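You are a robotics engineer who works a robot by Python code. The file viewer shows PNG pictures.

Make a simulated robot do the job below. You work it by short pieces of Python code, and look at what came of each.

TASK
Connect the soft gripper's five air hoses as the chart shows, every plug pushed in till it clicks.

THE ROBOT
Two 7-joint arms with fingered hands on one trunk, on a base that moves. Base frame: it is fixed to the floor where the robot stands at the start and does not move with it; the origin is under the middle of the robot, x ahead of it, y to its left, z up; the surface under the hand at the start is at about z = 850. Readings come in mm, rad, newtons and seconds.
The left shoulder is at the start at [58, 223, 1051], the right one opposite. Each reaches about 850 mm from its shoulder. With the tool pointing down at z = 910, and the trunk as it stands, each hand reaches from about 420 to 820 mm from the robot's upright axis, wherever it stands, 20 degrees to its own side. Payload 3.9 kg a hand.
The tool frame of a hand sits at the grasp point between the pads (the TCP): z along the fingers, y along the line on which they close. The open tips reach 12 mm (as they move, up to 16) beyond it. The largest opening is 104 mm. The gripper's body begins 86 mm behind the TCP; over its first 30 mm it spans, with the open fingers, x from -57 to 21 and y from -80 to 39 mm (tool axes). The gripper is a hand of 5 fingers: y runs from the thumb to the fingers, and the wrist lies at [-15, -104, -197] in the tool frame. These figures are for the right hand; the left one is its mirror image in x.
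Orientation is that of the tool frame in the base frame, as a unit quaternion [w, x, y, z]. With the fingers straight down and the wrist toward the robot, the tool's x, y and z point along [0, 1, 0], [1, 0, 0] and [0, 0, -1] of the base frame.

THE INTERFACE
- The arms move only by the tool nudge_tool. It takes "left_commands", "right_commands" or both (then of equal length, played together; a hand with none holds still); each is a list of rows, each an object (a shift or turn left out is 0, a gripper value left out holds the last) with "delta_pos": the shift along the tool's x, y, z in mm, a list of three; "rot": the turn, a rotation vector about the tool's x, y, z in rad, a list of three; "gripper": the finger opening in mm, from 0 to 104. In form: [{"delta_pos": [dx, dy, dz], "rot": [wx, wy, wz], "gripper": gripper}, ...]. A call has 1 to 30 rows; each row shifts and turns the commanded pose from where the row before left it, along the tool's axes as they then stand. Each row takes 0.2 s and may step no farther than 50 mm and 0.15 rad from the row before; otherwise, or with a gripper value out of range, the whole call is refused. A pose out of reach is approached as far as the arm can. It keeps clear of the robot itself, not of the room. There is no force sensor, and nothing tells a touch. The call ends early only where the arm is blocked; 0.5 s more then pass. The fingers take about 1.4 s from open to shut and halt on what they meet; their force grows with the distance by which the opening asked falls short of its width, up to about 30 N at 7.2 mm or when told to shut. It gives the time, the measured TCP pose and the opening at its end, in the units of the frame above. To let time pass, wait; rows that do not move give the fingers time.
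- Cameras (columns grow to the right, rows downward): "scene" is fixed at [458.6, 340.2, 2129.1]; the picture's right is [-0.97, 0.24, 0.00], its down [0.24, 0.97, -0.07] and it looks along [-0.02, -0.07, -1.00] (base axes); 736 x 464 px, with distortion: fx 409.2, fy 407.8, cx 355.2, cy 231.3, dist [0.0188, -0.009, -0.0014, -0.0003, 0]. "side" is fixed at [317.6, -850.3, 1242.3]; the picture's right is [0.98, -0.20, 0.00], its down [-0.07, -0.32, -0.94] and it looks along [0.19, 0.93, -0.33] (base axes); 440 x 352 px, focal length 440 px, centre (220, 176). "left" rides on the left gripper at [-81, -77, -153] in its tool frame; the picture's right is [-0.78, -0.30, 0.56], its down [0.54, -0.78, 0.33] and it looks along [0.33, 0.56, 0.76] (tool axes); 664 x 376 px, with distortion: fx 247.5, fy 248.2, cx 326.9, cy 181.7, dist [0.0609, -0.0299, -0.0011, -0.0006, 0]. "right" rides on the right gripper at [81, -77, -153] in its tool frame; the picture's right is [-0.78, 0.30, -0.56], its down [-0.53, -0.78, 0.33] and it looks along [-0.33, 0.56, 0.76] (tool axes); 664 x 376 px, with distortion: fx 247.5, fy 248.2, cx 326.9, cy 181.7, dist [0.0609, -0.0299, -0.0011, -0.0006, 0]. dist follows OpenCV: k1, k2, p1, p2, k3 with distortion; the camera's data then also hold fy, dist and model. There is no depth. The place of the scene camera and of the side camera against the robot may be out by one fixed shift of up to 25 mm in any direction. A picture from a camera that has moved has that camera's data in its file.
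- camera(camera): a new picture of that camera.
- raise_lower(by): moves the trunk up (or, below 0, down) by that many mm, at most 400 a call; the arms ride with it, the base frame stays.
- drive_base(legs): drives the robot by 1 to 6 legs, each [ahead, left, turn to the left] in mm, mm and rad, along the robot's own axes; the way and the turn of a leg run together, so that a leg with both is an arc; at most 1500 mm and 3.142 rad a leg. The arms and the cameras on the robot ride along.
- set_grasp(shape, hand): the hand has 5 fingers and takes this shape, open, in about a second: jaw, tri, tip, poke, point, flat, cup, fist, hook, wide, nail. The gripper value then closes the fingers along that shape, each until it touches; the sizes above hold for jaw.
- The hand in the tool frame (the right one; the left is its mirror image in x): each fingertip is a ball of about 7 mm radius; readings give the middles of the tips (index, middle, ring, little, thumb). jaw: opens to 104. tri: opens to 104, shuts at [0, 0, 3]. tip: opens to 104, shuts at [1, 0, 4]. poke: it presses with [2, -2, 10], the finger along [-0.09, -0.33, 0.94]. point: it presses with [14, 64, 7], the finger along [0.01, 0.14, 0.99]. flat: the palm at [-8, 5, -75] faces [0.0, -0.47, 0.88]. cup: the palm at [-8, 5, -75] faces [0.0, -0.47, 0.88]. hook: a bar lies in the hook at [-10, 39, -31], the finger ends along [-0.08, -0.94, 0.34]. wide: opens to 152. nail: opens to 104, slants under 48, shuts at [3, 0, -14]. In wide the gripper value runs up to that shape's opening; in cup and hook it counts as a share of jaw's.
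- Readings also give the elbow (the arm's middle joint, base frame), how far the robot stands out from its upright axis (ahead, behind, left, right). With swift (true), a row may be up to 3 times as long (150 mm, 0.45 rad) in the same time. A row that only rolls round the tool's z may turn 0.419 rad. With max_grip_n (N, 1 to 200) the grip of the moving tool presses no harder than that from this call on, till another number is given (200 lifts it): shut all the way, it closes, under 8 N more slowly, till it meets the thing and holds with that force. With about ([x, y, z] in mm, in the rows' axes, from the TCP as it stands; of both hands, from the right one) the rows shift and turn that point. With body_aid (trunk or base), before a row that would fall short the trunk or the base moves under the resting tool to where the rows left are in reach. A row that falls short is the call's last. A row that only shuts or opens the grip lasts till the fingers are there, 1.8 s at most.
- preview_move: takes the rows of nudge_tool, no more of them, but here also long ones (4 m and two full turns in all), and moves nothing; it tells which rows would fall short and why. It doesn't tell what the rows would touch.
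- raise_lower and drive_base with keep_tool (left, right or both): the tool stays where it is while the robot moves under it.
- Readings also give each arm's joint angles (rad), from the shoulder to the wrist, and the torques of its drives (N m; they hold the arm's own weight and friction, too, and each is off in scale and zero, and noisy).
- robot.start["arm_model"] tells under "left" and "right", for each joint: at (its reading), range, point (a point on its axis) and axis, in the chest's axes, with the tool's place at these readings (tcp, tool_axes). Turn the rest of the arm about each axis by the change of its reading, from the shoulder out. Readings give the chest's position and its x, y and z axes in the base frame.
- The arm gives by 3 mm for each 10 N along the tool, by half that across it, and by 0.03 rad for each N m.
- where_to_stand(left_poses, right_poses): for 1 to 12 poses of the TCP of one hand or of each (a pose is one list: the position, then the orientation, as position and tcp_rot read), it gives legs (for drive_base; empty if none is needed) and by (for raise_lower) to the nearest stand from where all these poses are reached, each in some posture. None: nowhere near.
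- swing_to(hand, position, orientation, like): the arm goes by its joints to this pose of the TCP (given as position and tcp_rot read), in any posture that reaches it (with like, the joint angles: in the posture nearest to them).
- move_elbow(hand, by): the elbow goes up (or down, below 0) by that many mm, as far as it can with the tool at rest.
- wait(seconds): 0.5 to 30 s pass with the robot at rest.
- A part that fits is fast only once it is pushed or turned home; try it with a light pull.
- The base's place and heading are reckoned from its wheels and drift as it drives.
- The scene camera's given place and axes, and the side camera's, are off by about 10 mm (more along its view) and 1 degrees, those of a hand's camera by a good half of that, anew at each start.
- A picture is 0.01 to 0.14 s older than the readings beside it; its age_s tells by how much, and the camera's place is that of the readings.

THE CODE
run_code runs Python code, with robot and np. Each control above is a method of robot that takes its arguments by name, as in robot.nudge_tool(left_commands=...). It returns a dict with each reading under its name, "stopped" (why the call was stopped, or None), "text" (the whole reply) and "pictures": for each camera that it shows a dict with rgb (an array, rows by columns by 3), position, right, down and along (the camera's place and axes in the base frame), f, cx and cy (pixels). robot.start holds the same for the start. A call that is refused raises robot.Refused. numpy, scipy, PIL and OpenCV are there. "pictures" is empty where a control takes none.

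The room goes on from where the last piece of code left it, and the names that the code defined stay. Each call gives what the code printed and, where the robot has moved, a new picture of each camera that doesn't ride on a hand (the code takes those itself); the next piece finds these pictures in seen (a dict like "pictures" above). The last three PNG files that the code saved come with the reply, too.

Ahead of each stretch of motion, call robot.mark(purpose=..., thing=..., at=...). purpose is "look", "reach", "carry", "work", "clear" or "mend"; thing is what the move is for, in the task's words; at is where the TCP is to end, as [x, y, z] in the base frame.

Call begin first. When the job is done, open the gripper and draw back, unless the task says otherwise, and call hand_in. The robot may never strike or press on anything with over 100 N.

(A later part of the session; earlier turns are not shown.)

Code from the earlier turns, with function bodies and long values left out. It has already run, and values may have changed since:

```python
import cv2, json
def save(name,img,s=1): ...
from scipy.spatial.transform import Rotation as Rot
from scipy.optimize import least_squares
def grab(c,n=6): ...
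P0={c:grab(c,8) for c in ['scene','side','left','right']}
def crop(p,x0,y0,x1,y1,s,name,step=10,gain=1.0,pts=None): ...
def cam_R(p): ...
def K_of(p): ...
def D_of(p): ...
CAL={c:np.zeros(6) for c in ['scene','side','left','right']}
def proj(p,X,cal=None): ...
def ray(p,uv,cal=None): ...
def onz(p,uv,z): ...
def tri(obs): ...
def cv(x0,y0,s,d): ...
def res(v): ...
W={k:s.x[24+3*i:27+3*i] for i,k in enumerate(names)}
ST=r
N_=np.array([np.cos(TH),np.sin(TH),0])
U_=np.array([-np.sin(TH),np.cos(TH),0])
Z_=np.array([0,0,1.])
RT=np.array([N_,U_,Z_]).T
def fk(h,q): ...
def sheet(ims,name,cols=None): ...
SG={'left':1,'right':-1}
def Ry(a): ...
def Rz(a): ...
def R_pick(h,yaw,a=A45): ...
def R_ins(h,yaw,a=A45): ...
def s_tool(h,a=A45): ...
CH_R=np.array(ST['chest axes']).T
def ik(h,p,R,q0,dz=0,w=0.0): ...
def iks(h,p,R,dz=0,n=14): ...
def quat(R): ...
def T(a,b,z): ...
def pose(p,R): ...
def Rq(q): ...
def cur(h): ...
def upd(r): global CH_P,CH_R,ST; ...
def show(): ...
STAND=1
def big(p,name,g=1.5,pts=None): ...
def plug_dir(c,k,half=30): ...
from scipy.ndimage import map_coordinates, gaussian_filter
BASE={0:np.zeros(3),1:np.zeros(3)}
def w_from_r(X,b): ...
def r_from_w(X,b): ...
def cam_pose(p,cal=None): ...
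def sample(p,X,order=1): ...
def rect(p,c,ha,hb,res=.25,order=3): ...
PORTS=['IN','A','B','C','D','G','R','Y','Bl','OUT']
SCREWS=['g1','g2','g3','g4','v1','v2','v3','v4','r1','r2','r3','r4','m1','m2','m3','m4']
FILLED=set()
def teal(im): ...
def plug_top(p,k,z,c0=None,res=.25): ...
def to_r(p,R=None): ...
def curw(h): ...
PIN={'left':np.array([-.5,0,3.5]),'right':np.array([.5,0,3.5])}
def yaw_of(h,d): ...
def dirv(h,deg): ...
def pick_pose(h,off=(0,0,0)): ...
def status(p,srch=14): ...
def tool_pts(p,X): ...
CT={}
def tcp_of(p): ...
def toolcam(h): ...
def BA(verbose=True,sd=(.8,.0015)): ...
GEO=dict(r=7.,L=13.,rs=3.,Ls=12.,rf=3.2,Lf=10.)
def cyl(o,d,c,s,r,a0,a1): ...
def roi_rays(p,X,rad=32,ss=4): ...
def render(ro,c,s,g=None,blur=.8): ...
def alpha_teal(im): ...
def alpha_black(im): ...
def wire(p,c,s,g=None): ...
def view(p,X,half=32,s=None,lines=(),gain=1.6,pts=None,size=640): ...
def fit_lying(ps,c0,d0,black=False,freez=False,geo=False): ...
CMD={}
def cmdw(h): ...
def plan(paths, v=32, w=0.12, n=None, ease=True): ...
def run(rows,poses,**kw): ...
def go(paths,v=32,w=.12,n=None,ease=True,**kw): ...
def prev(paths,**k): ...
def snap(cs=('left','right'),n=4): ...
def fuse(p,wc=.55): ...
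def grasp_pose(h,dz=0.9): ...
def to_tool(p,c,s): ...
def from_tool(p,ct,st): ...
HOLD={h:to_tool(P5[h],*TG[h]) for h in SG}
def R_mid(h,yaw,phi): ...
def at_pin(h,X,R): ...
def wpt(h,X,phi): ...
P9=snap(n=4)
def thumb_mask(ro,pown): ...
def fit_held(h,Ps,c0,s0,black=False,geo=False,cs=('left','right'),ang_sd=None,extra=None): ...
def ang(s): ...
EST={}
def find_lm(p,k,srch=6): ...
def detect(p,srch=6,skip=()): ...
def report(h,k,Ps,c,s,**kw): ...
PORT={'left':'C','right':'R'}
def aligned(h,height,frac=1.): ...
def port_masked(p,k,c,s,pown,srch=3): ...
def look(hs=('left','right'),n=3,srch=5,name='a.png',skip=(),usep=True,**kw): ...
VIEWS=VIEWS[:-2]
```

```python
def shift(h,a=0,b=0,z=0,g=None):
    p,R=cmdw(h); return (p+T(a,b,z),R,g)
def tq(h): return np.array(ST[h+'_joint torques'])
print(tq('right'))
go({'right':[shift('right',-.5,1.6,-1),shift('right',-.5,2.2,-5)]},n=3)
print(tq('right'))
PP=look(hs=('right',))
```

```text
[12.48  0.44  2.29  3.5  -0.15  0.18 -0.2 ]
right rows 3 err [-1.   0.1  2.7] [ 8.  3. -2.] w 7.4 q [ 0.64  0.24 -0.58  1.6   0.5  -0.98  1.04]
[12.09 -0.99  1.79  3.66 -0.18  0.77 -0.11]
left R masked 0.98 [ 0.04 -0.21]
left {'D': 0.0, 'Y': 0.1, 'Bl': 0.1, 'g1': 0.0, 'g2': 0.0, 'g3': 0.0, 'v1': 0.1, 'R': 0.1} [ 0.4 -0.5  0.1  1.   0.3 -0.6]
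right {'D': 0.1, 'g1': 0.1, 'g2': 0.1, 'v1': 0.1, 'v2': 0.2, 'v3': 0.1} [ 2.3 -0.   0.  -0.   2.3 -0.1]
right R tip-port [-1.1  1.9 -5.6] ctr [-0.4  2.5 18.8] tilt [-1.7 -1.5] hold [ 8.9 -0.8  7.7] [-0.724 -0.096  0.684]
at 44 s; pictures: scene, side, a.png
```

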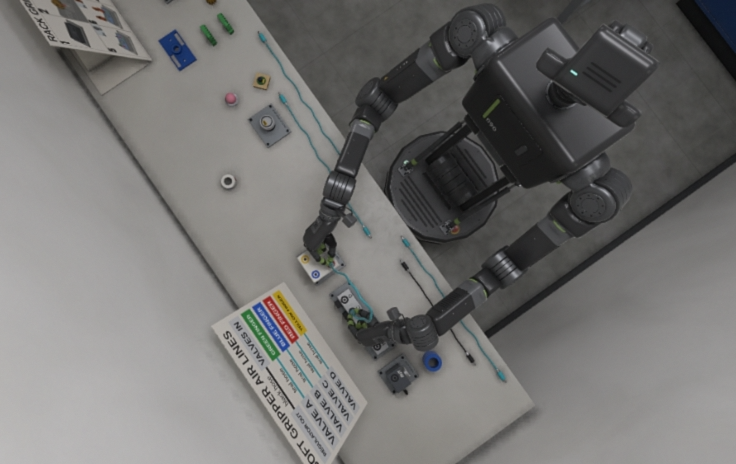

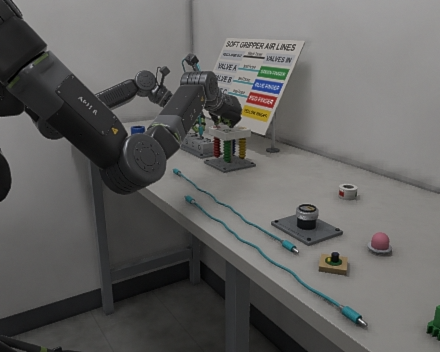

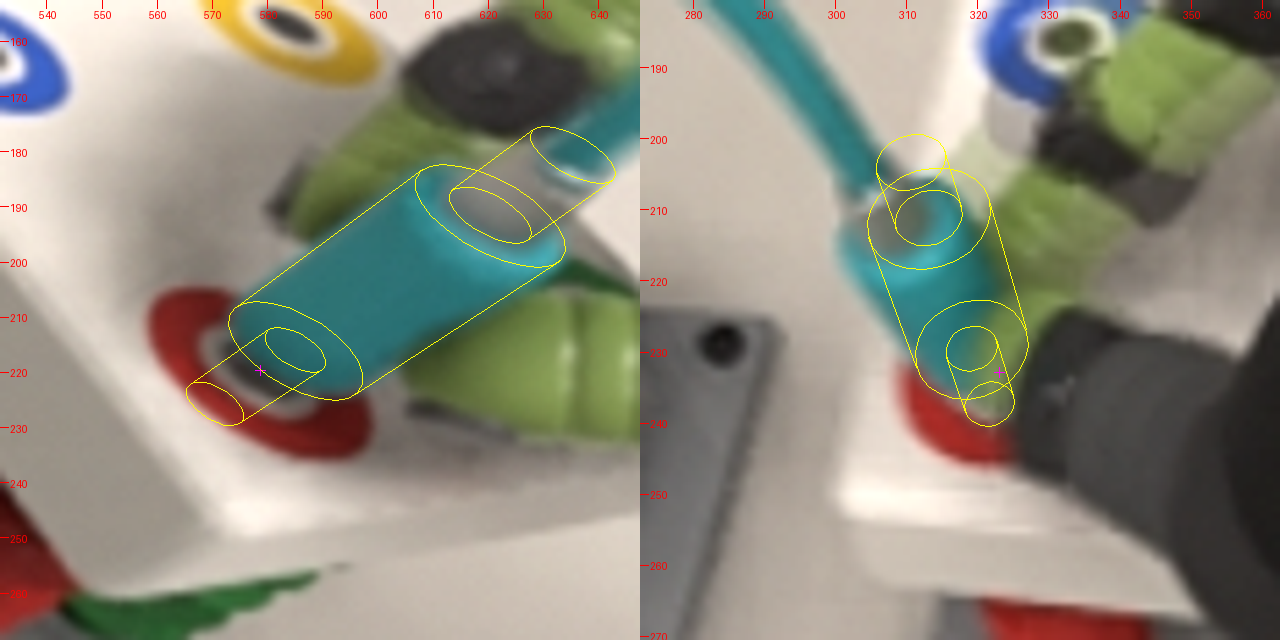

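```python
upd(robot.wait(seconds=0.5)); show()
Q=snap(n=1)
for h in SG: fuse(Q[h]); big(Q[h],h[0]+'.png')
sheet([view(Q['left'],W['R']+[0,0,15],60,pts=[proj(Q['left'],W['R'])]),view(Q['right'],W['R']+[0,0,15],45,pts=[proj(Q['right'],W['R'])])],'a.png')
```

```text
t 45.3 base [ 50.8 126.2] 0.0048 chest [  24.  125. 1239.] travel [-354.0, 38.0]
left [668.2 289.6 921.1] w 8.3 q [ 0.56  0.22 -0.08  1.37  0.71 -1.08  0.38] elb [246. 418. 980.] tips [-1.4, 10.3, 4.1] [0.4, -10.6, 2.6]
right [636.7 122.9 978.5] w 6.5 q [ 0.64  0.25 -0.58  1.61  0.49 -0.97  1.04] elb [ 264. -165.  991.] tips [2.3, 6.2, 2.9] [-1.3, -6.3, 1.1]
at 45 s; pictures: scene, side, l.png, r.png, a.png
```

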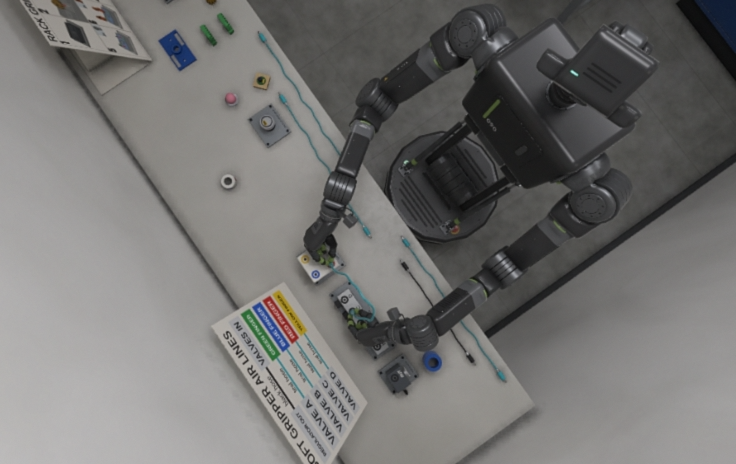

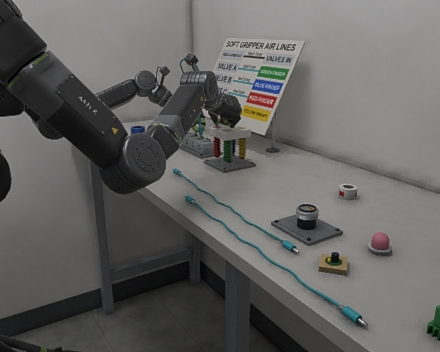

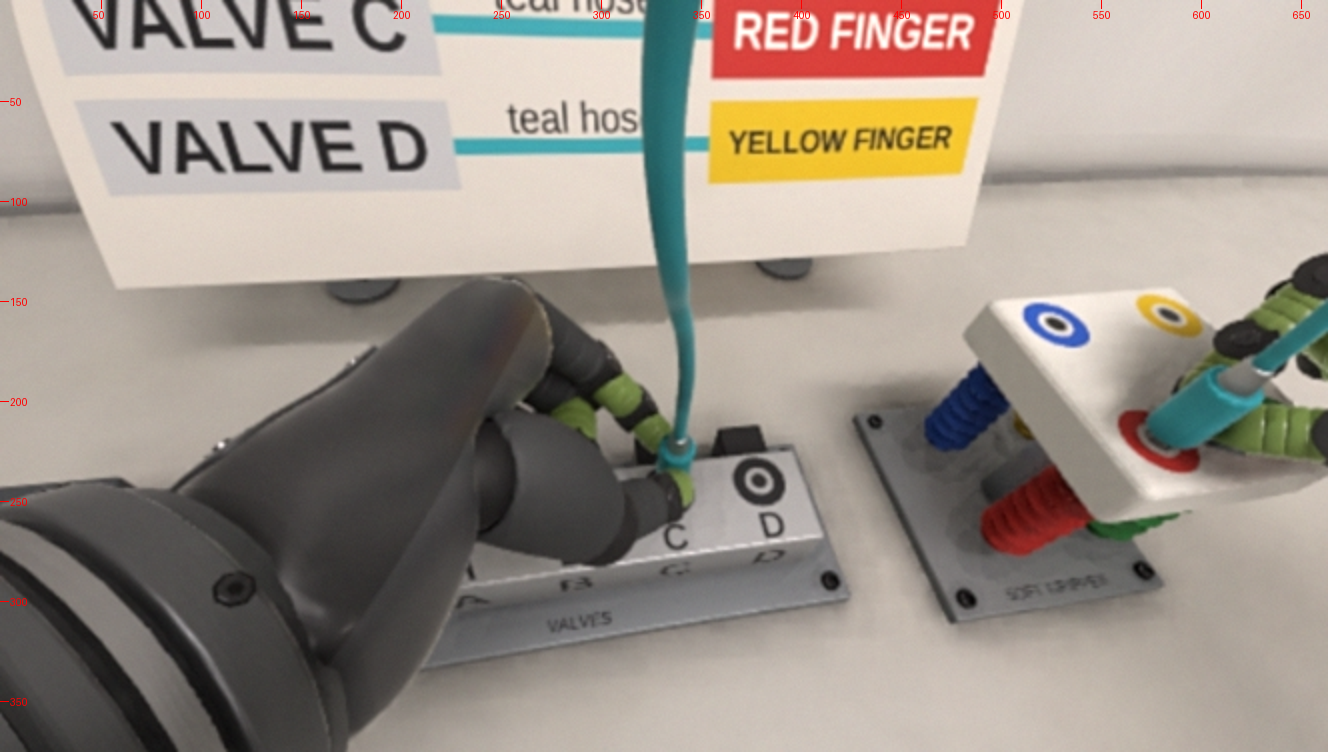

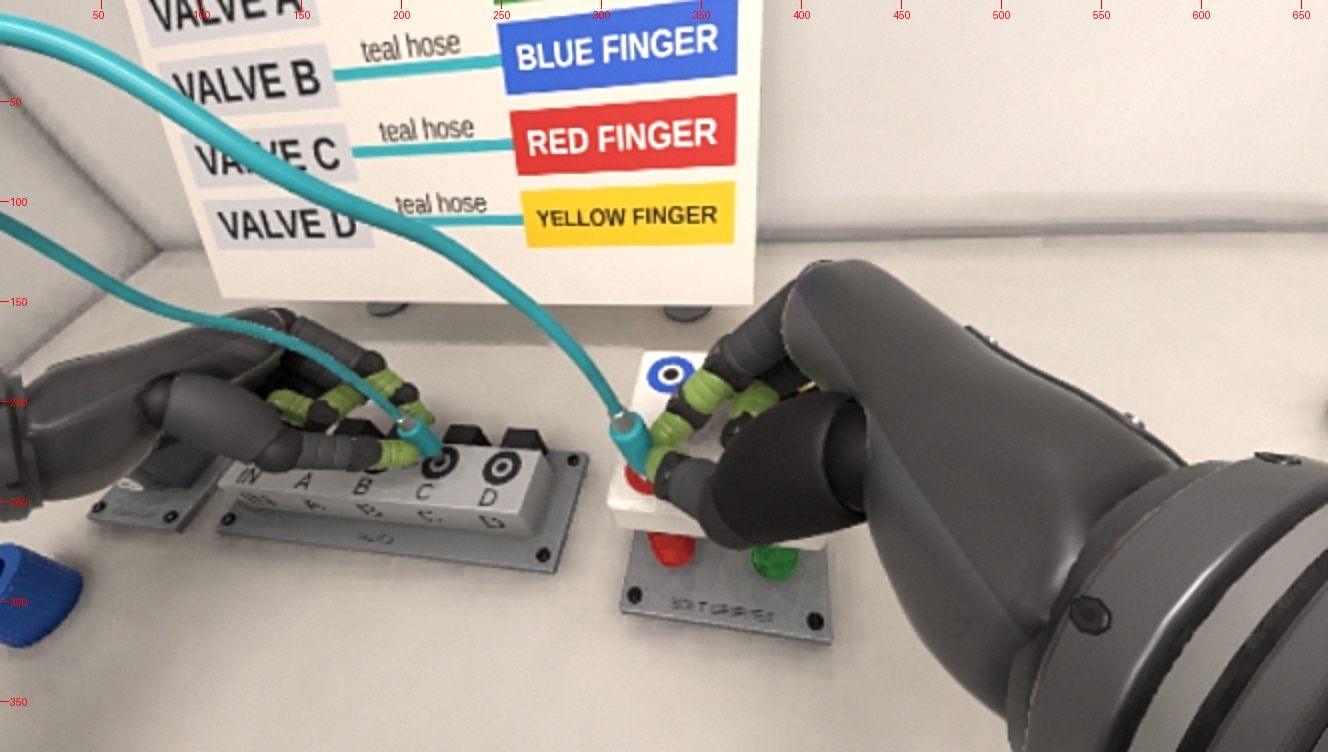

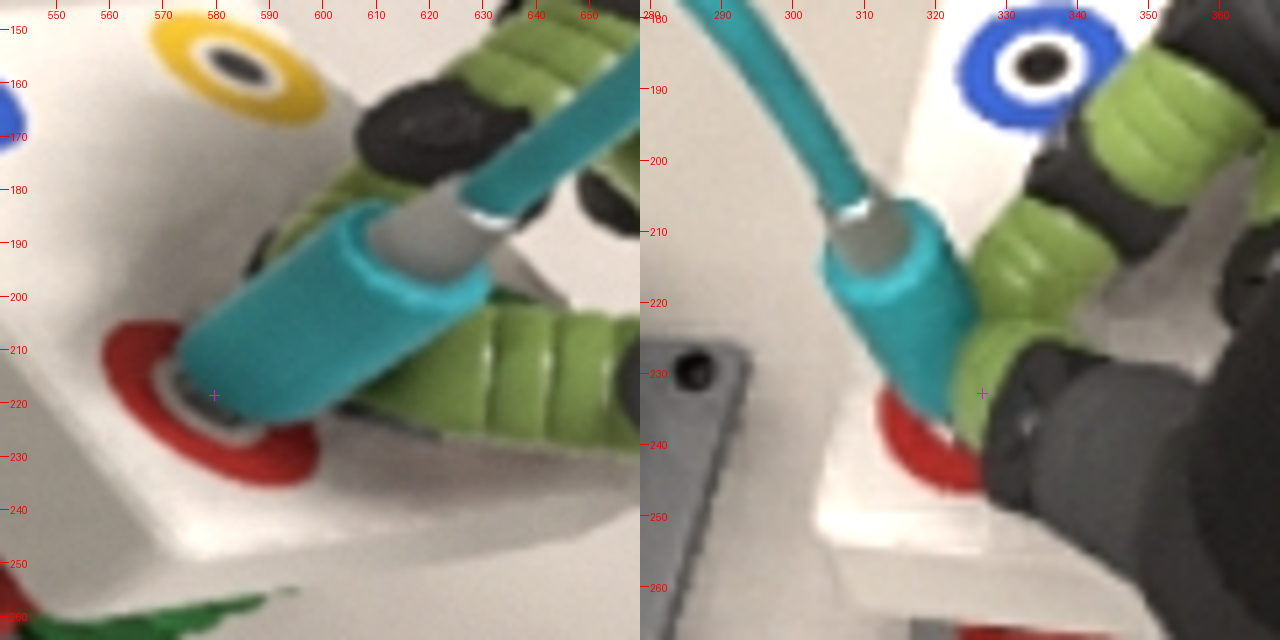

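```python
PP=snap(n=3)
for g in SG: fuse(PP[g]); detect(PP[g],5); VIEWS.append(PP[g])
del VIEWS[-4:-2]
BA(False)
s0=-Z_-.2*U_; s0/=np.linalg.norm(s0)
ims=report('right','R',PP,W['R']-s0*18,s0)
ims+=report('left','C',PP,*from_tool(PP['left'],*HOLD['left']))
sheet(ims,'a.png',2)
for h in SG:
    X=tool_pts(PP[h],PP[h]['tips'][[0,4]]); print(h,'tips - plug ctr',((X-EST[h][0])@RT).round(1).tolist())
crop(seen['side'],170,30,270,150,9,'b.png',gain=1.7)
```

```text
right R tip-port [-0.2 -0.2 -4.7] ctr [-0.3  4.  19.4] tilt [ 0.3 -9.7] hold [ 9.8 -0.6  8.3] [-0.814 -0.041  0.58 ]
left C tip-port [ 1.2 -2.   2.6] ctr [ 0.3 -1.  27.1] tilt [ 2.1 -2.4] hold [-2.3  1.5  8.5] [0.616 0.003 0.788]
left tips - plug ctr [[8.1, 4.8, 3.0], [-12.9, 4.0, 2.4]]
right tips - plug ctr [[5.5, -10.0, -1.0], [-7.3, -11.9, -3.2]]
at 45 s; pictures: a.png, b.png
```

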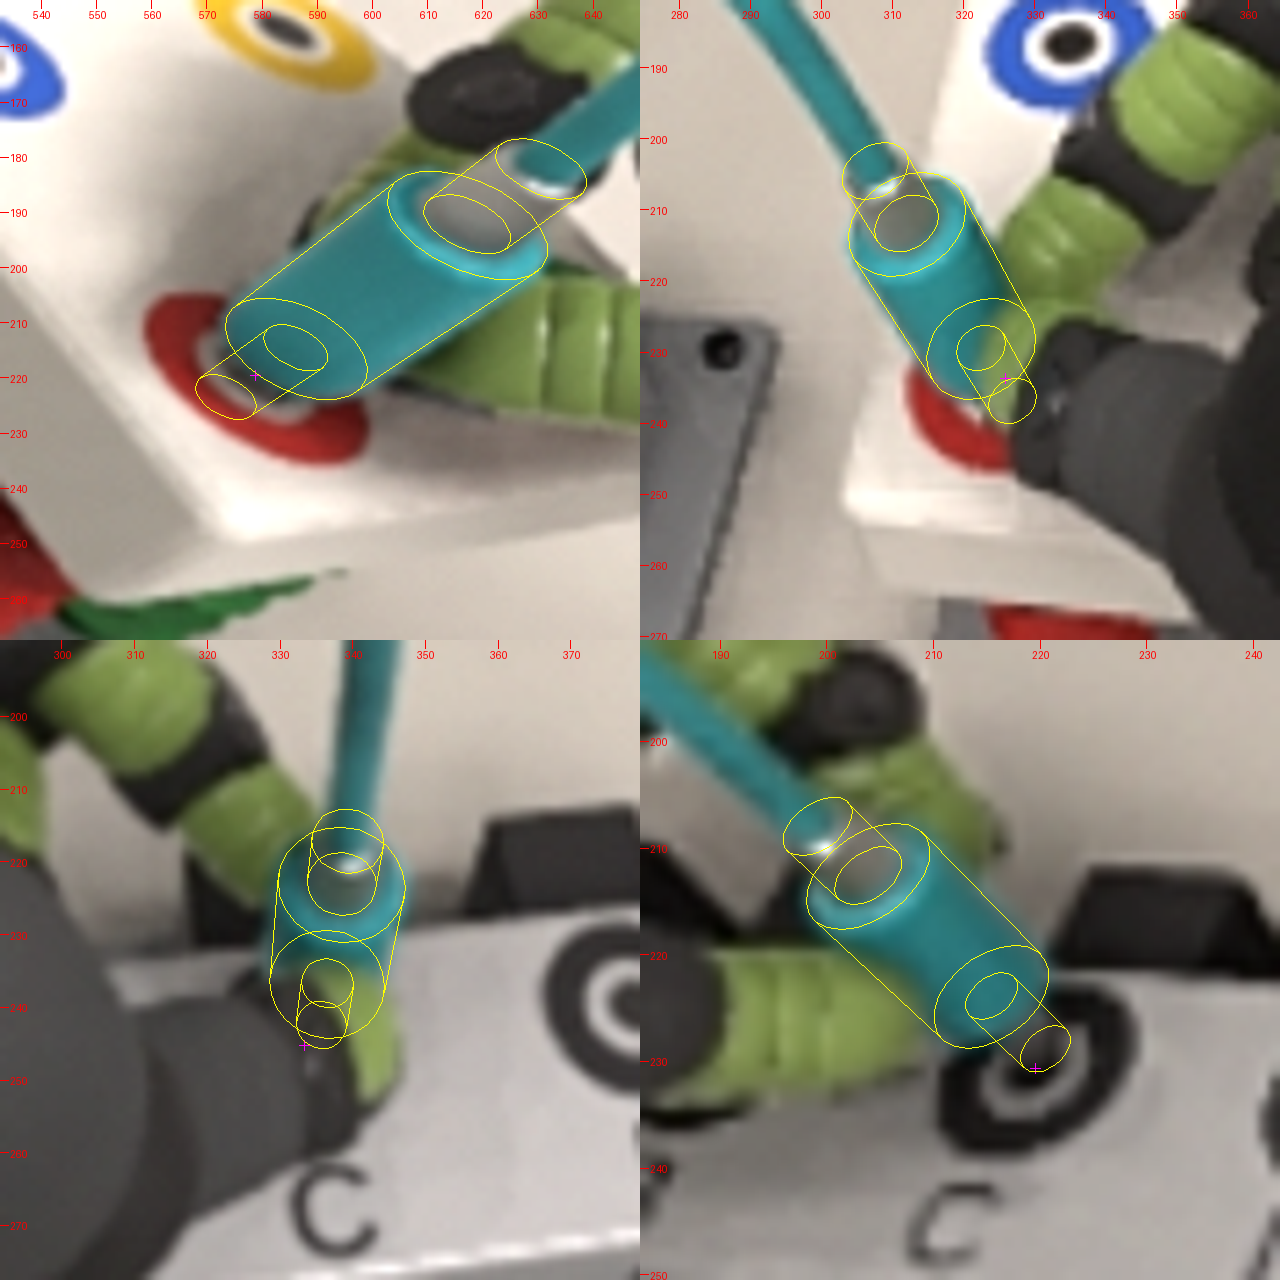

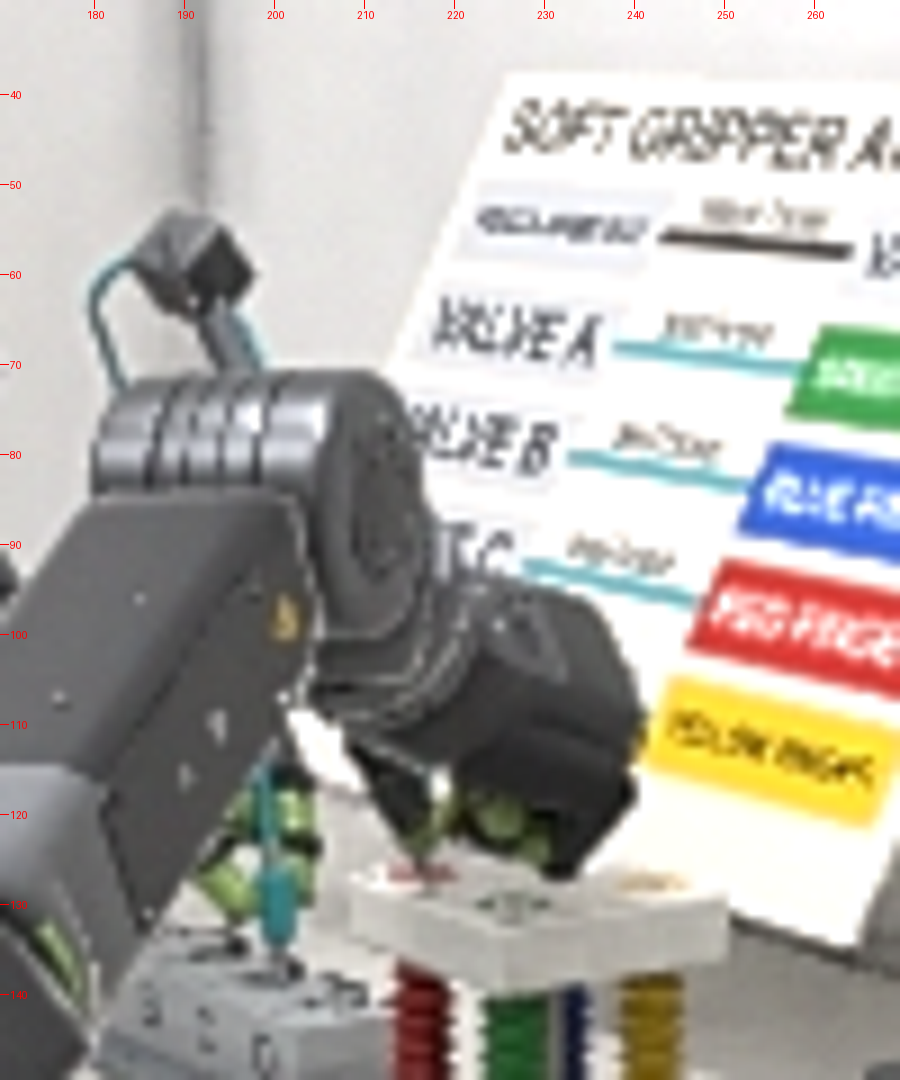

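```python
print('free torque',tq('right'), 'knuckle z',[(lambda t,d:((t+d*((b-t@U_)/(d@U_)))@RT).round(0))(*ray(P0['side'],(231,127))) for b in (50,70,90)])
def regrip_pose(h,Ps,back=4,deep=.7):
    c,s=EST[h]; pc,R=Ps[h]['tcp']; b=BASE[STAND]; Rw=Rz(b[2])@R
    pin=tool_pts(Ps[h],PIN[h])[0]; out=np.cross(Rw[:,1],s); out*=np.sign(out@Rw[:,2]); 
    d=c-back*s+deep*out-pin; p,Rc=cmdw(h); print(h,'regrip shift',(d@RT).round(1)); return p+d,Rc
p,R=regrip_pose('right',PP)
robot.mark(purpose='mend',thing='teal hose plug in the red finger port',at=list(p))
go({'right':[shift('right',0,0,0,25)]},n=1)
go({'right':[(p,R,25)]},n=2)
Q=snap(n=2)
for g in SG: fuse(Q[g]); detect(Q[g],5); VIEWS.append(Q[g])
BA(False)
ims=report('right','R',Q,*EST['right'])
h='right'; X=tool_pts(Q[h],Q[h]['tips'][[0,4]]); print(h,'tips - plug ctr',((X-EST[h][0])@RT).round(1).tolist())
sheet(ims,'a.png',2)
```

```text
free torque [12.4  -2.38  0.57  5.04  0.76  0.67 -0.03] knuckle z [array([633.,  50., 973.]), array([646.,  70., 968.]), array([659.,  90., 962.])]
right regrip shift [ 0.7 11.3  7. ]
right rows 1 err [-0.8  1.1 -0.7] [4. 3. 2.] w 27.9 q [ 0.63  0.24 -0.58  1.61  0.5  -0.97  1.04]
right rows 2 err [ 0.1  1.4 -0.6] [4. 3. 2.] w 27.8 q [ 0.65  0.22 -0.59  1.6   0.47 -0.99  1.06]
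right R tip-port [ 0.   0.  -4.6] ctr [-1.  -0.8 19.8] tilt [2.5 2. ] hold [-6.7  0.4 -0. ] [-0.676 -0.032  0.736]
right tips - plug ctr [[20.3, 5.5, 3.6], [-20.8, 10.0, 0.9]]
at 48 s; pictures: scene, side, a.png
```

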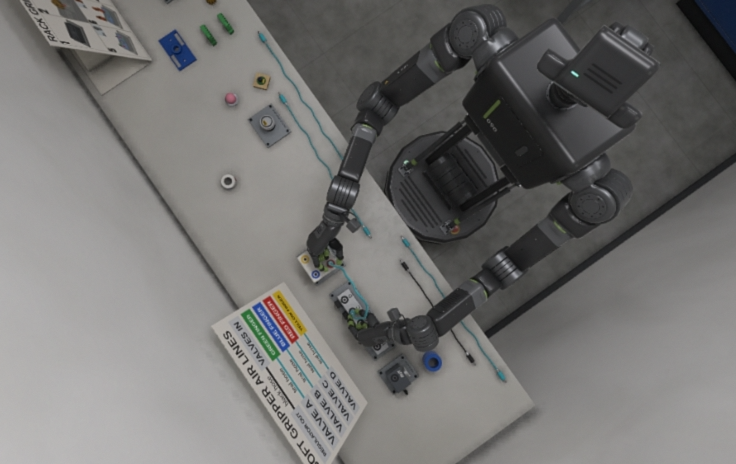

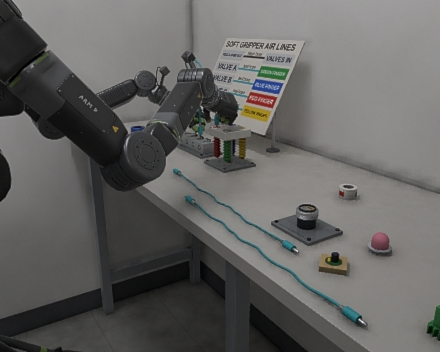

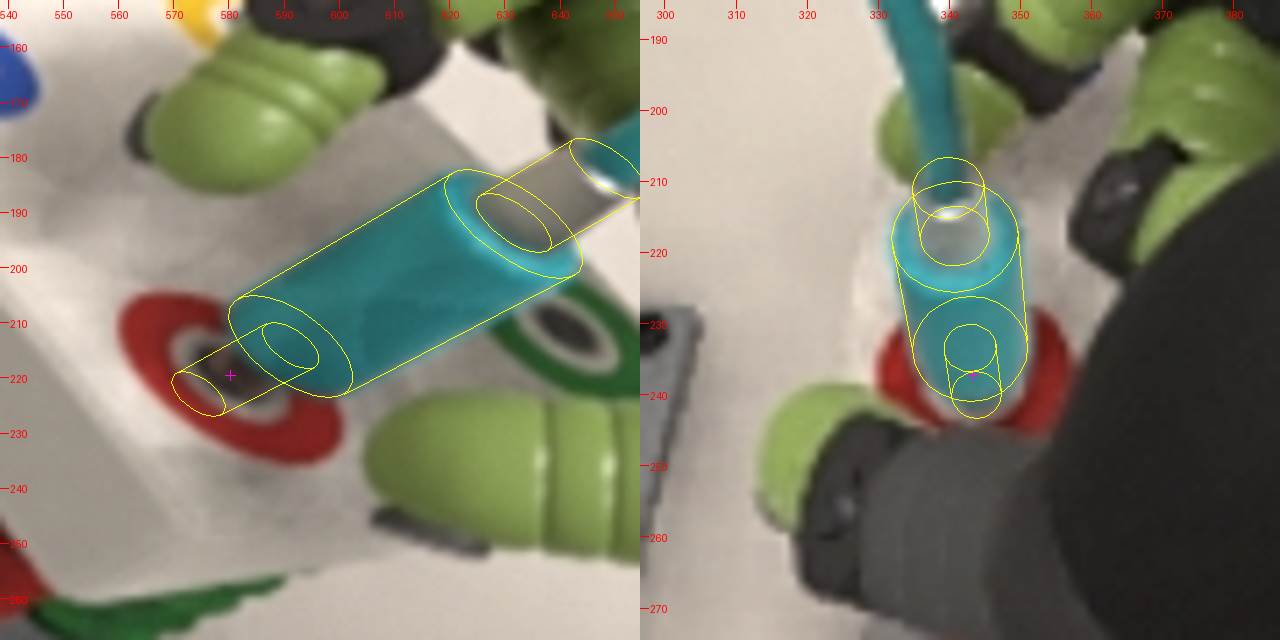

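```python
p,R=regrip_pose('right',Q,back=4.5,deep=.5)
go({'right':[(p,R,22)]},n=2)
go({'right':[(p,R,0)]},n=1,max_grip_n=20)
HOLD['right']=(PIN['right']+4.5*HOLD['right'][1],HOLD['right'][1])
def tipinfo(h,Ps):
    c,s=EST[h]; X=tool_pts(Ps[h],Ps[h]['tips'][[0,4]]); Rw=Ps[h]['tcp'][1]; out=np.cross(Rw[:,1],s); out*=np.sign(out@Rw[:,2])
    print(h,'plug beyond tips',((c-X)@out).round(1),'tips above ctr',((c-X)@s).round(1),'gap',round(float(np.linalg.norm(X[0]-X[1])),1))
PP=look(hs=('right',),n=2); tipinfo('right',PP); print(tq('right'))
```

```text
right regrip shift [-0.6 -7.2  2. ]
right rows 2 err [-0.3  1.1 -1.2] [ 7. -1.  1.] w 23.2 q [ 0.65  0.23 -0.58  1.61  0.49 -0.99  1.05]
right rows 1 err [-2.8  0.8 -1.4] [ 2.  4. -0.] w 8.1 q [ 0.65  0.23 -0.58  1.61  0.49 -1.    1.05]
left R masked 0.96 [ 0.01 -0.19]
left {'D': 0.0, 'Bl': 0.1, 'g1': 0.2, 'g2': 0.1, 'g3': 0.1, 'v1': 0.0, 'R': 0.1} [-0.2 -0.2 -0.   0.4  0.3 -0.2]
right {'D': 0.1, 'g1': 0.2, 'g2': 0.1, 'v1': 0.2, 'v2': 0.1} [-0.1  0.4  0.7 -0.2 -0.2 -0.6]
right R tip-port [-0.4  0.7 -4.5] ctr [-1.3 -0.8 19.9] tilt [2.  3.5] hold [-2.3  0.2  6.3] [-0.656 -0.044  0.754]
right plug beyond tips [-0.4  0.6] tips above ctr [4.  4.6] gap 22.4
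[16.15 -0.47  4.04  5.25 -0.28  1.29  0.02]
at 51 s; pictures: scene, side, a.png
```

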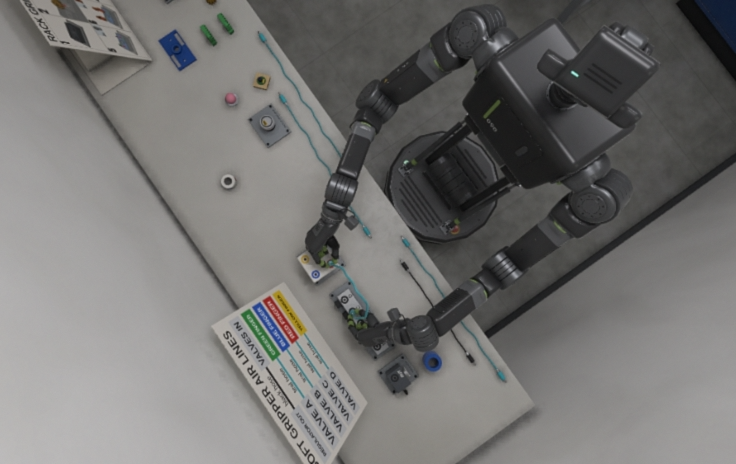

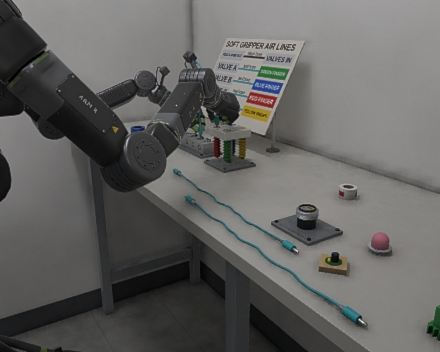

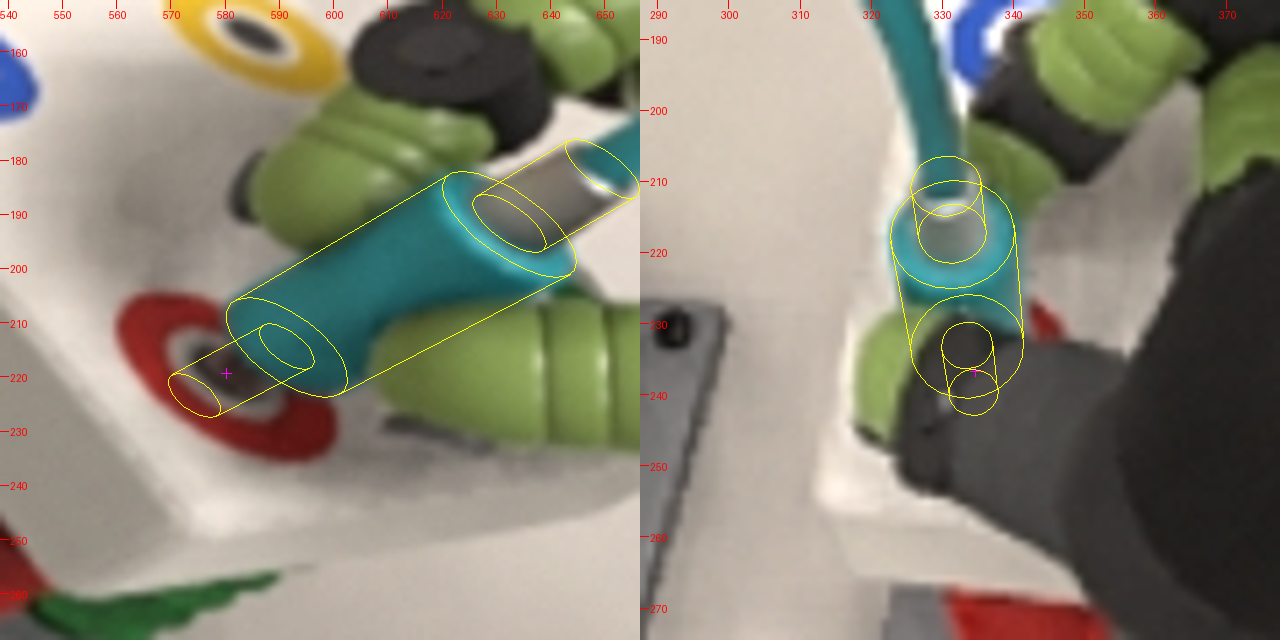

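```python
robot.mark(purpose='work',thing='push the teal hose plug home in the red finger port',at=list(W['R']+[0,0,18]))
go({'right':[shift('right',.9,1.0,-2),shift('right',.9,1.4,-10)]},n=5)
print(tq('right'))
PP=look(hs=('right',),n=2); tipinfo('right',PP)
```

```text
right rows 5 err [-0.3  1.6  5.3] [11. -6.  1.] w 8.0 q [ 0.64  0.23 -0.58  1.59  0.49 -0.97  1.04]
[10.51  1.07  1.6   2.71 -0.36 -0.17 -0.25]
left {'D': 0.0, 'Bl': 0.0, 'g1': 0.1, 'g2': 0.1, 'g3': 0.0, 'v1': 0.0} [-0.1 -0.2 -0.3  0.2  0.2 -0.3]
right {'D': 0.1, 'g1': 0.3, 'g2': 0.2, 'v1': 0.1, 'v2': 0.1} [ 0.1 -1.4 -1.   1.1 -0.2 -0.1]
right R tip-port [-0.7  1.  -6.1] ctr [ 0.3  0.8 18.3] tilt [-2.4  0.3] hold [1.6 0.2 2.4] [-0.706 -0.119  0.698]
right plug beyond tips [-0.9 -0.1] tips above ctr [-0.6 -2. ] gap 21.4
at 53 s; pictures: scene, side, a.png
```

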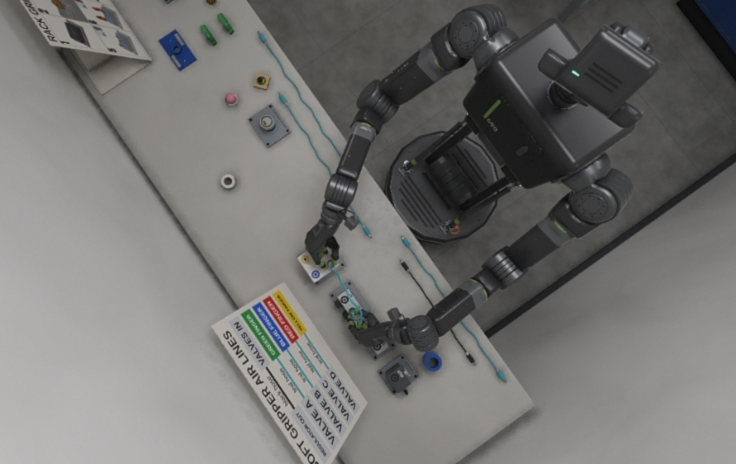

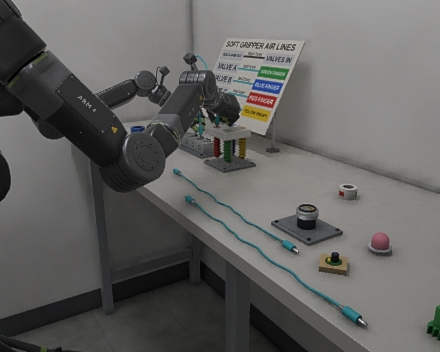

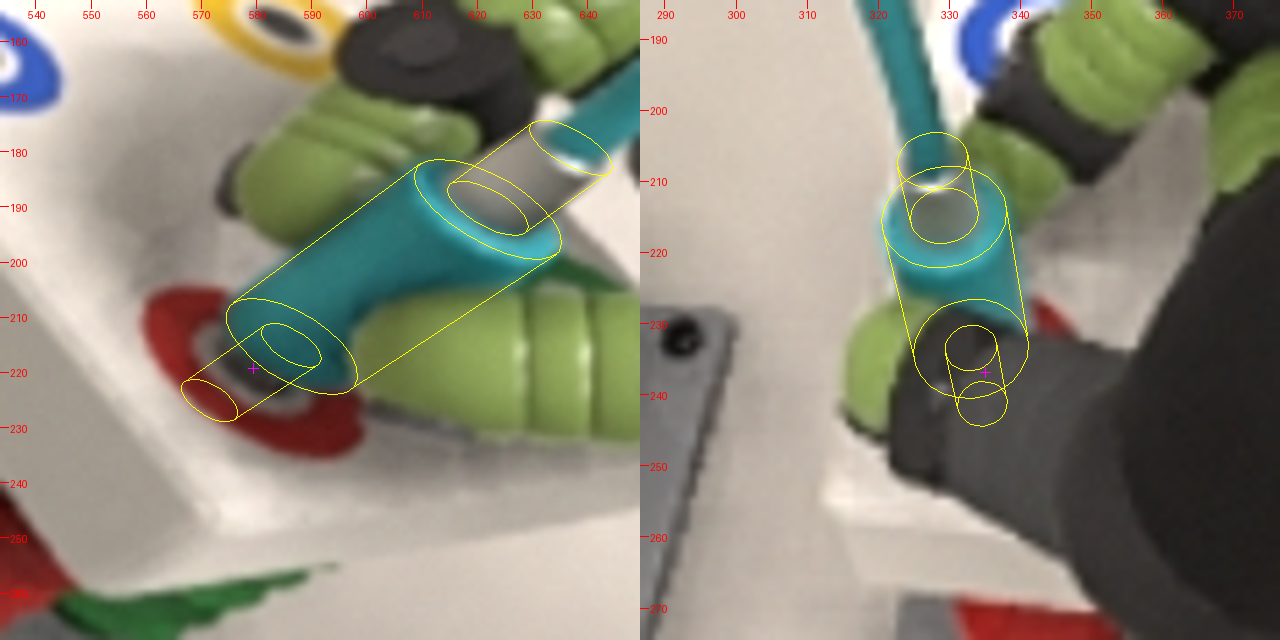

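```python
upd(robot.wait(seconds=0.5))
def true_tcp(p):
    R,t=cam_pose(p); h=p['name']; c=CAL[h]; Rc=CT[h][1]@Rot.from_rotvec(c[3:]).as_matrix(); tc=CT[h][0]+CT[h][1]@c[:3]
    Rt=R@Rc.T; return t-Rt@tc,Rt
def cmd_err(p):
    b=BASE[p['stand']]; return ((true_tcp(p)[0]-w_from_r(p['cmd'][0],b))@RT).round(1)
for p in VIEWS:
    if 'cmd' in p and p['name']=='right': print('vis',cmd_err(p),'camread',((p['raw'][0]-p['cmd'][0])@RT).round(1),'read',((p['read'][0]-p['cmd'][0])@RT).round(1),'gap',round(float(np.linalg.norm(p['tips'][0]-p['tips'][4])),1))
print(((cur('right')[0]-CMD['right'][0])@RT).round(1),tq('right'),ST['right_fingertips'],ST['right_gripper_width'])
def jac(h):
    q=np.array(ST[h+'_joint angles']); p0=fk(h,q)[0]; return np.array([(CH_R@(fk(h,q+1e-4*e)[0]-p0))/1e-4 for e in np.eye(7)])@RT/1000
print(jac('right').T)
PP=look(hs=('right',),n=2); tipinfo('right',PP)
```

```text
vis [-0.9  2.2 -0.5] camread [0.7 3.  0.5] read [-1.7  2.3  0.4] gap 23.0
vis [ 0.4  1.8 -0.3] camread [1.1 3.1 1.4] read [-0.6  2.6 -0.1] gap 21.2
vis [0.6 0.9 2.3] camread [0.5 2.  3.2] read [0.8 0.7 3.2] gap 21.7
vis [ 0.7 -1.9  1.4] camread [ 0.5 -1.4  2.5] read [ 0.3 -1.7  1.9] gap 13.1
vis [-0.8  1.  -0.5] camread [-0.3  1.3  1.3] read [ 0.1  1.4 -0.6] gap 41.4
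vis [-0.6  0.6 -1.3] camread [-0.1  0.6  0.3] read [-2.8  0.8 -1.4] gap 22.4
vis [0.9 0.3 4.2] camread [1.7 0.6 5.6] read [-0.3  1.6  5.3] gap 21.4
[-0.5  1.7  5.4] [10.95  0.93  1.51  2.6  -0.4  -0.26 -0.26] [[0.8, 10.4, 4.2], [-8.9, -1.8, -59.1], [-25.0, -5.0, -64.9], [-37.4, -5.8, -69.2], [1.3, -11.4, 2.9]] 7.4
[[ 0.258  0.136  0.236 -0.131 -0.119  0.09   0.012]
 [-0.    -0.548 -0.3    0.179  0.144  0.076  0.017]
 [ 0.574 -0.182  0.261  0.396  0.024  0.186  0.032]]
left R masked 0.95 [ 0.01 -0.12]
left {'D': 0.0, 'Bl': 0.1, 'g1': 0.1, 'g2': 0.1, 'g3': 0.1, 'v1': 0.0, 'R': 0.0} [-0.1 -0.1 -0.2  0.1  0.1 -0.5]
right {'D': 0.1, 'g1': 0.3, 'g2': 0.2, 'v1': 0.1, 'v2': 0.1} [ 0.  -1.1 -1.   0.9 -0.3 -0.1]
right R tip-port [-0.9  1.1 -6.2] ctr [ 0.1  1.  18.2] tilt [-2.4  0.3] hold [1.5 0.1 2.6] [-0.706 -0.119  0.698]
right plug beyond tips [-0.7 -0.1] tips above ctr [-0.4 -1.7] gap 21.8
at 54 s; pictures: scene, side, a.png
```

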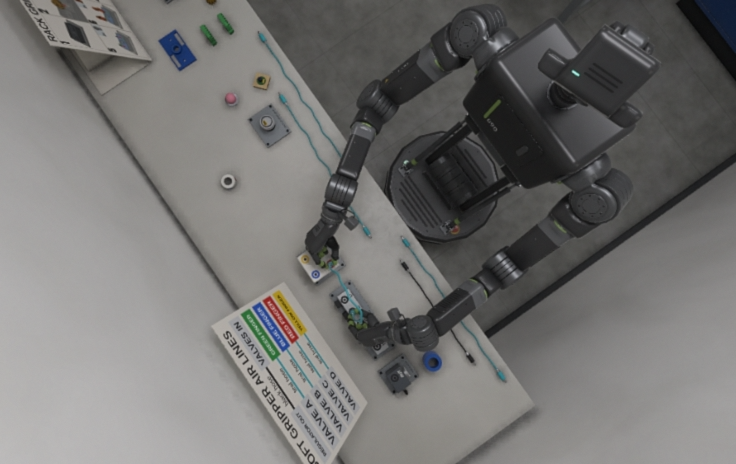

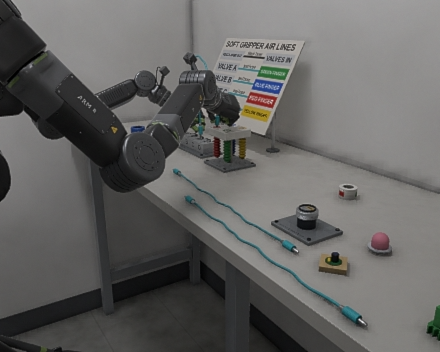

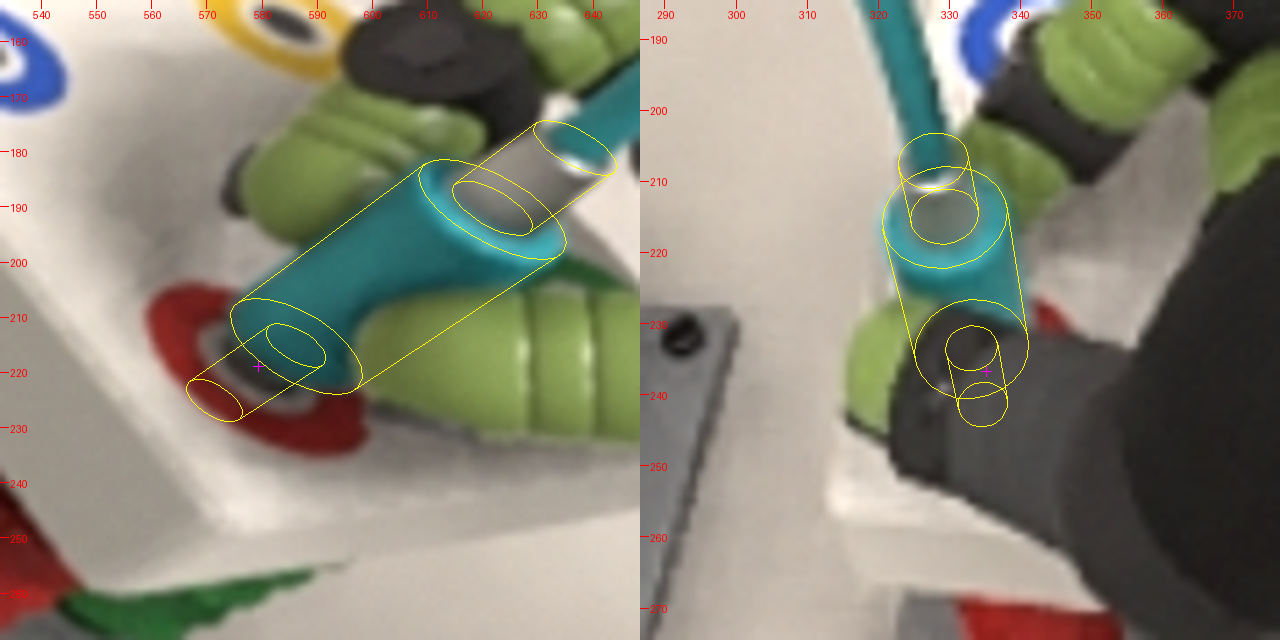

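```python
def tool_pts(p,X):
    c,R=true_tcp(p); return np.atleast_2d(X)@R.T+c
def to_tool(p,c,s):
    pc,R=true_tcp(p); return R.T@(c-pc),R.T@s
def from_tool(p,ct,st):
    pc,R=true_tcp(p); return pc+R@ct,R@st
HOLD['right']=to_tool(PP['right'],*EST['right']); tipinfo('right',PP)
T0={'right':np.array([15.2,-.4,3.6,5.0,-.25,1.1,0.]),'left':tq('left')}
def force(h):
    J=jac(h); w=np.array([1/.8,1/.8,1/.5,1/.4,1/.15,1/.15,1/.1]); return np.linalg.lstsq(J*w[:,None],-(tq(h)-T0[h])*w,rcond=None)[0].round(1)
print(force('right'))
go({'right':[shift('right',0,0,-8)]},n=4,max_grip_n=26)
print(force('right'),tq('right'))
PP=look(hs=('right',),n=2); tipinfo('right',PP); print(cmd_err(PP['right']))
```

```text
right plug beyond tips [-0.6  0. ] tips above ctr [ 1.2 -0.1] gap 21.8
[1.2 0.5 6.6]
right rows 4 err [0.  1.3 7. ] [10. -7.  4.] w 7.2 q [ 0.63  0.23 -0.58  1.58  0.48 -0.95  1.03]
[ 0.4 -1.  10.5] [ 8.77  1.14  0.56  0.99 -0.29 -0.78 -0.38]
left {'D': 0.0, 'Bl': 0.0, 'g1': 0.1, 'g2': 0.1, 'g3': 0.1, 'v1': 0.1} [ 0.2 -0.  -0.5  0.5  0.2  0.2]
right {'D': 0.2, 'g1': 0.4, 'g2': 0.2, 'v1': 0.1, 'v2': 0.2} [-0.4 -1.7 -1.5  1.4 -0.5  0.8]
right R tip-port [ -0.6   0.1 -11. ] ctr [ 0.1  0.7 13.4] tilt [-1.7 -1.3] hold [ 0.9 -0.1  2.3] [-0.726 -0.106  0.68 ]
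right plug beyond tips [-1.7 -0.1] tips above ctr [ 0.3 -0.3] gap 21.0
[0.5 0.8 5.8]
at 55 s; pictures: scene, side, a.png
```

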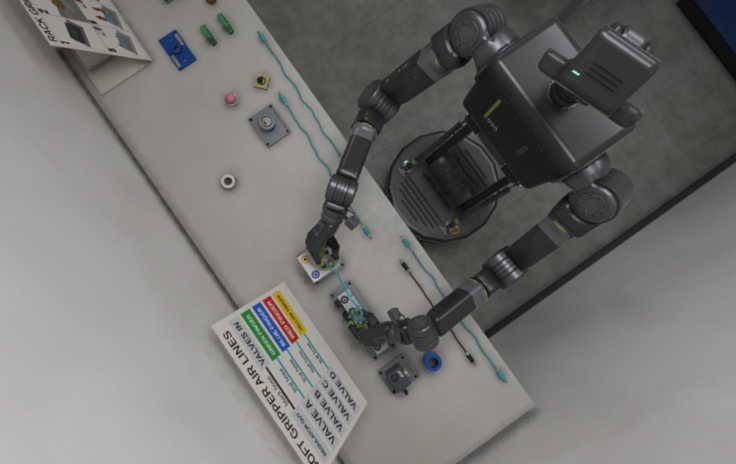

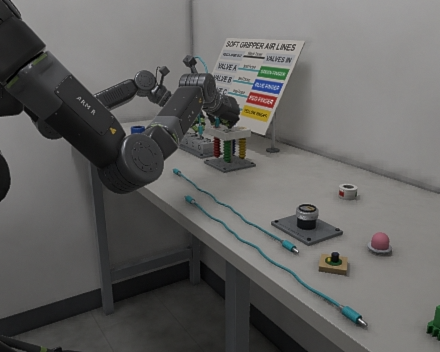

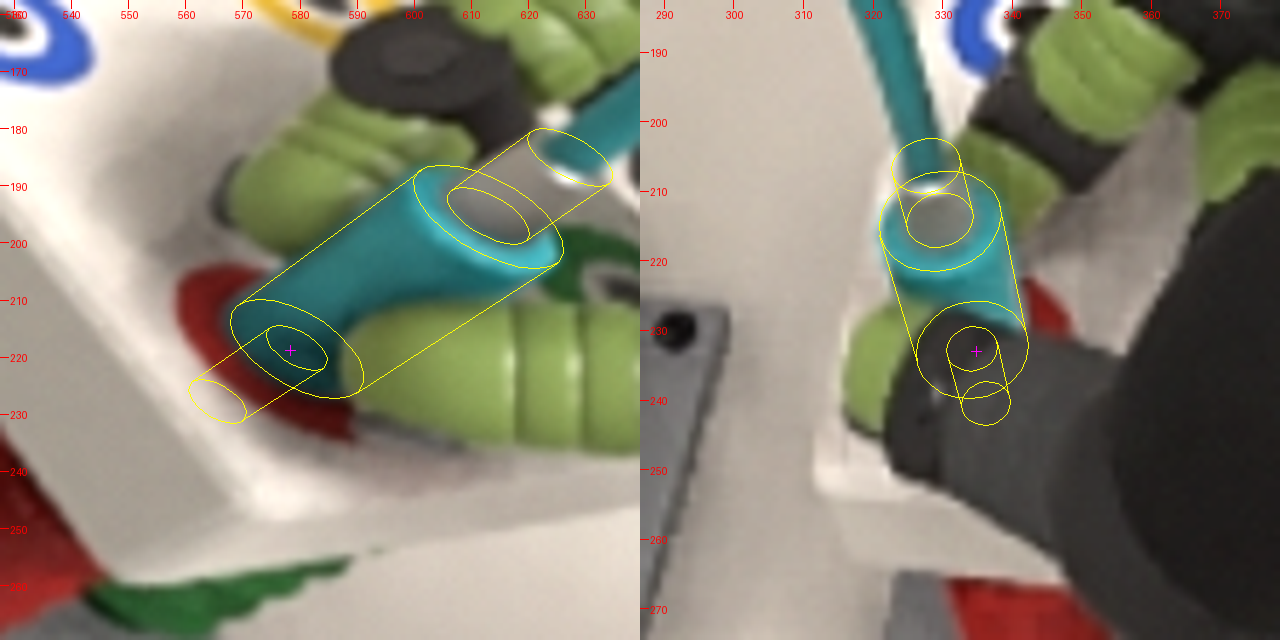

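```python
go({'right':[shift('right',0,0,-5)]},n=3)
print(force('right'),tq('right'))
PP=look(hs=('right',),n=2); tipinfo('right',PP); print(cmd_err(PP['right']))
```

```text
right rows 3 err [-0.1  1.2 11.6] [ 15. -15.   4.] w 7.1 q [ 0.63  0.23 -0.58  1.58  0.49 -0.94  1.03]
[ 2.1  0.7 14.4] [ 5.51  2.34 -0.44 -0.49 -0.52 -1.78 -0.56]
left {'D': 0.0, 'Bl': 0.0, 'g1': 0.1, 'g2': 0.1, 'g3': 0.1, 'v1': 0.1} [-0.1  0.1 -0.7  0.3  0.1  0.2]
right {'D': 0.3, 'g1': 0.9, 'g2': 0.3, 'v1': 0.1, 'v2': 0.3} [-0.7 -2.6 -2.2  2.3 -1.   1. ]
right R tip-port [ -0.8   0.2 -11. ] ctr [-0.1  0.6 13.4] tilt [-1.5 -1. ] hold [ 2.  -0.4  1.1] [-0.725 -0.107  0.68 ]
right plug beyond tips [-1.9 -0.2] tips above ctr [-1.3 -1.9] gap 21.0
[0.7 0.8 9. ]
at 57 s; pictures: scene, side, a.png
```

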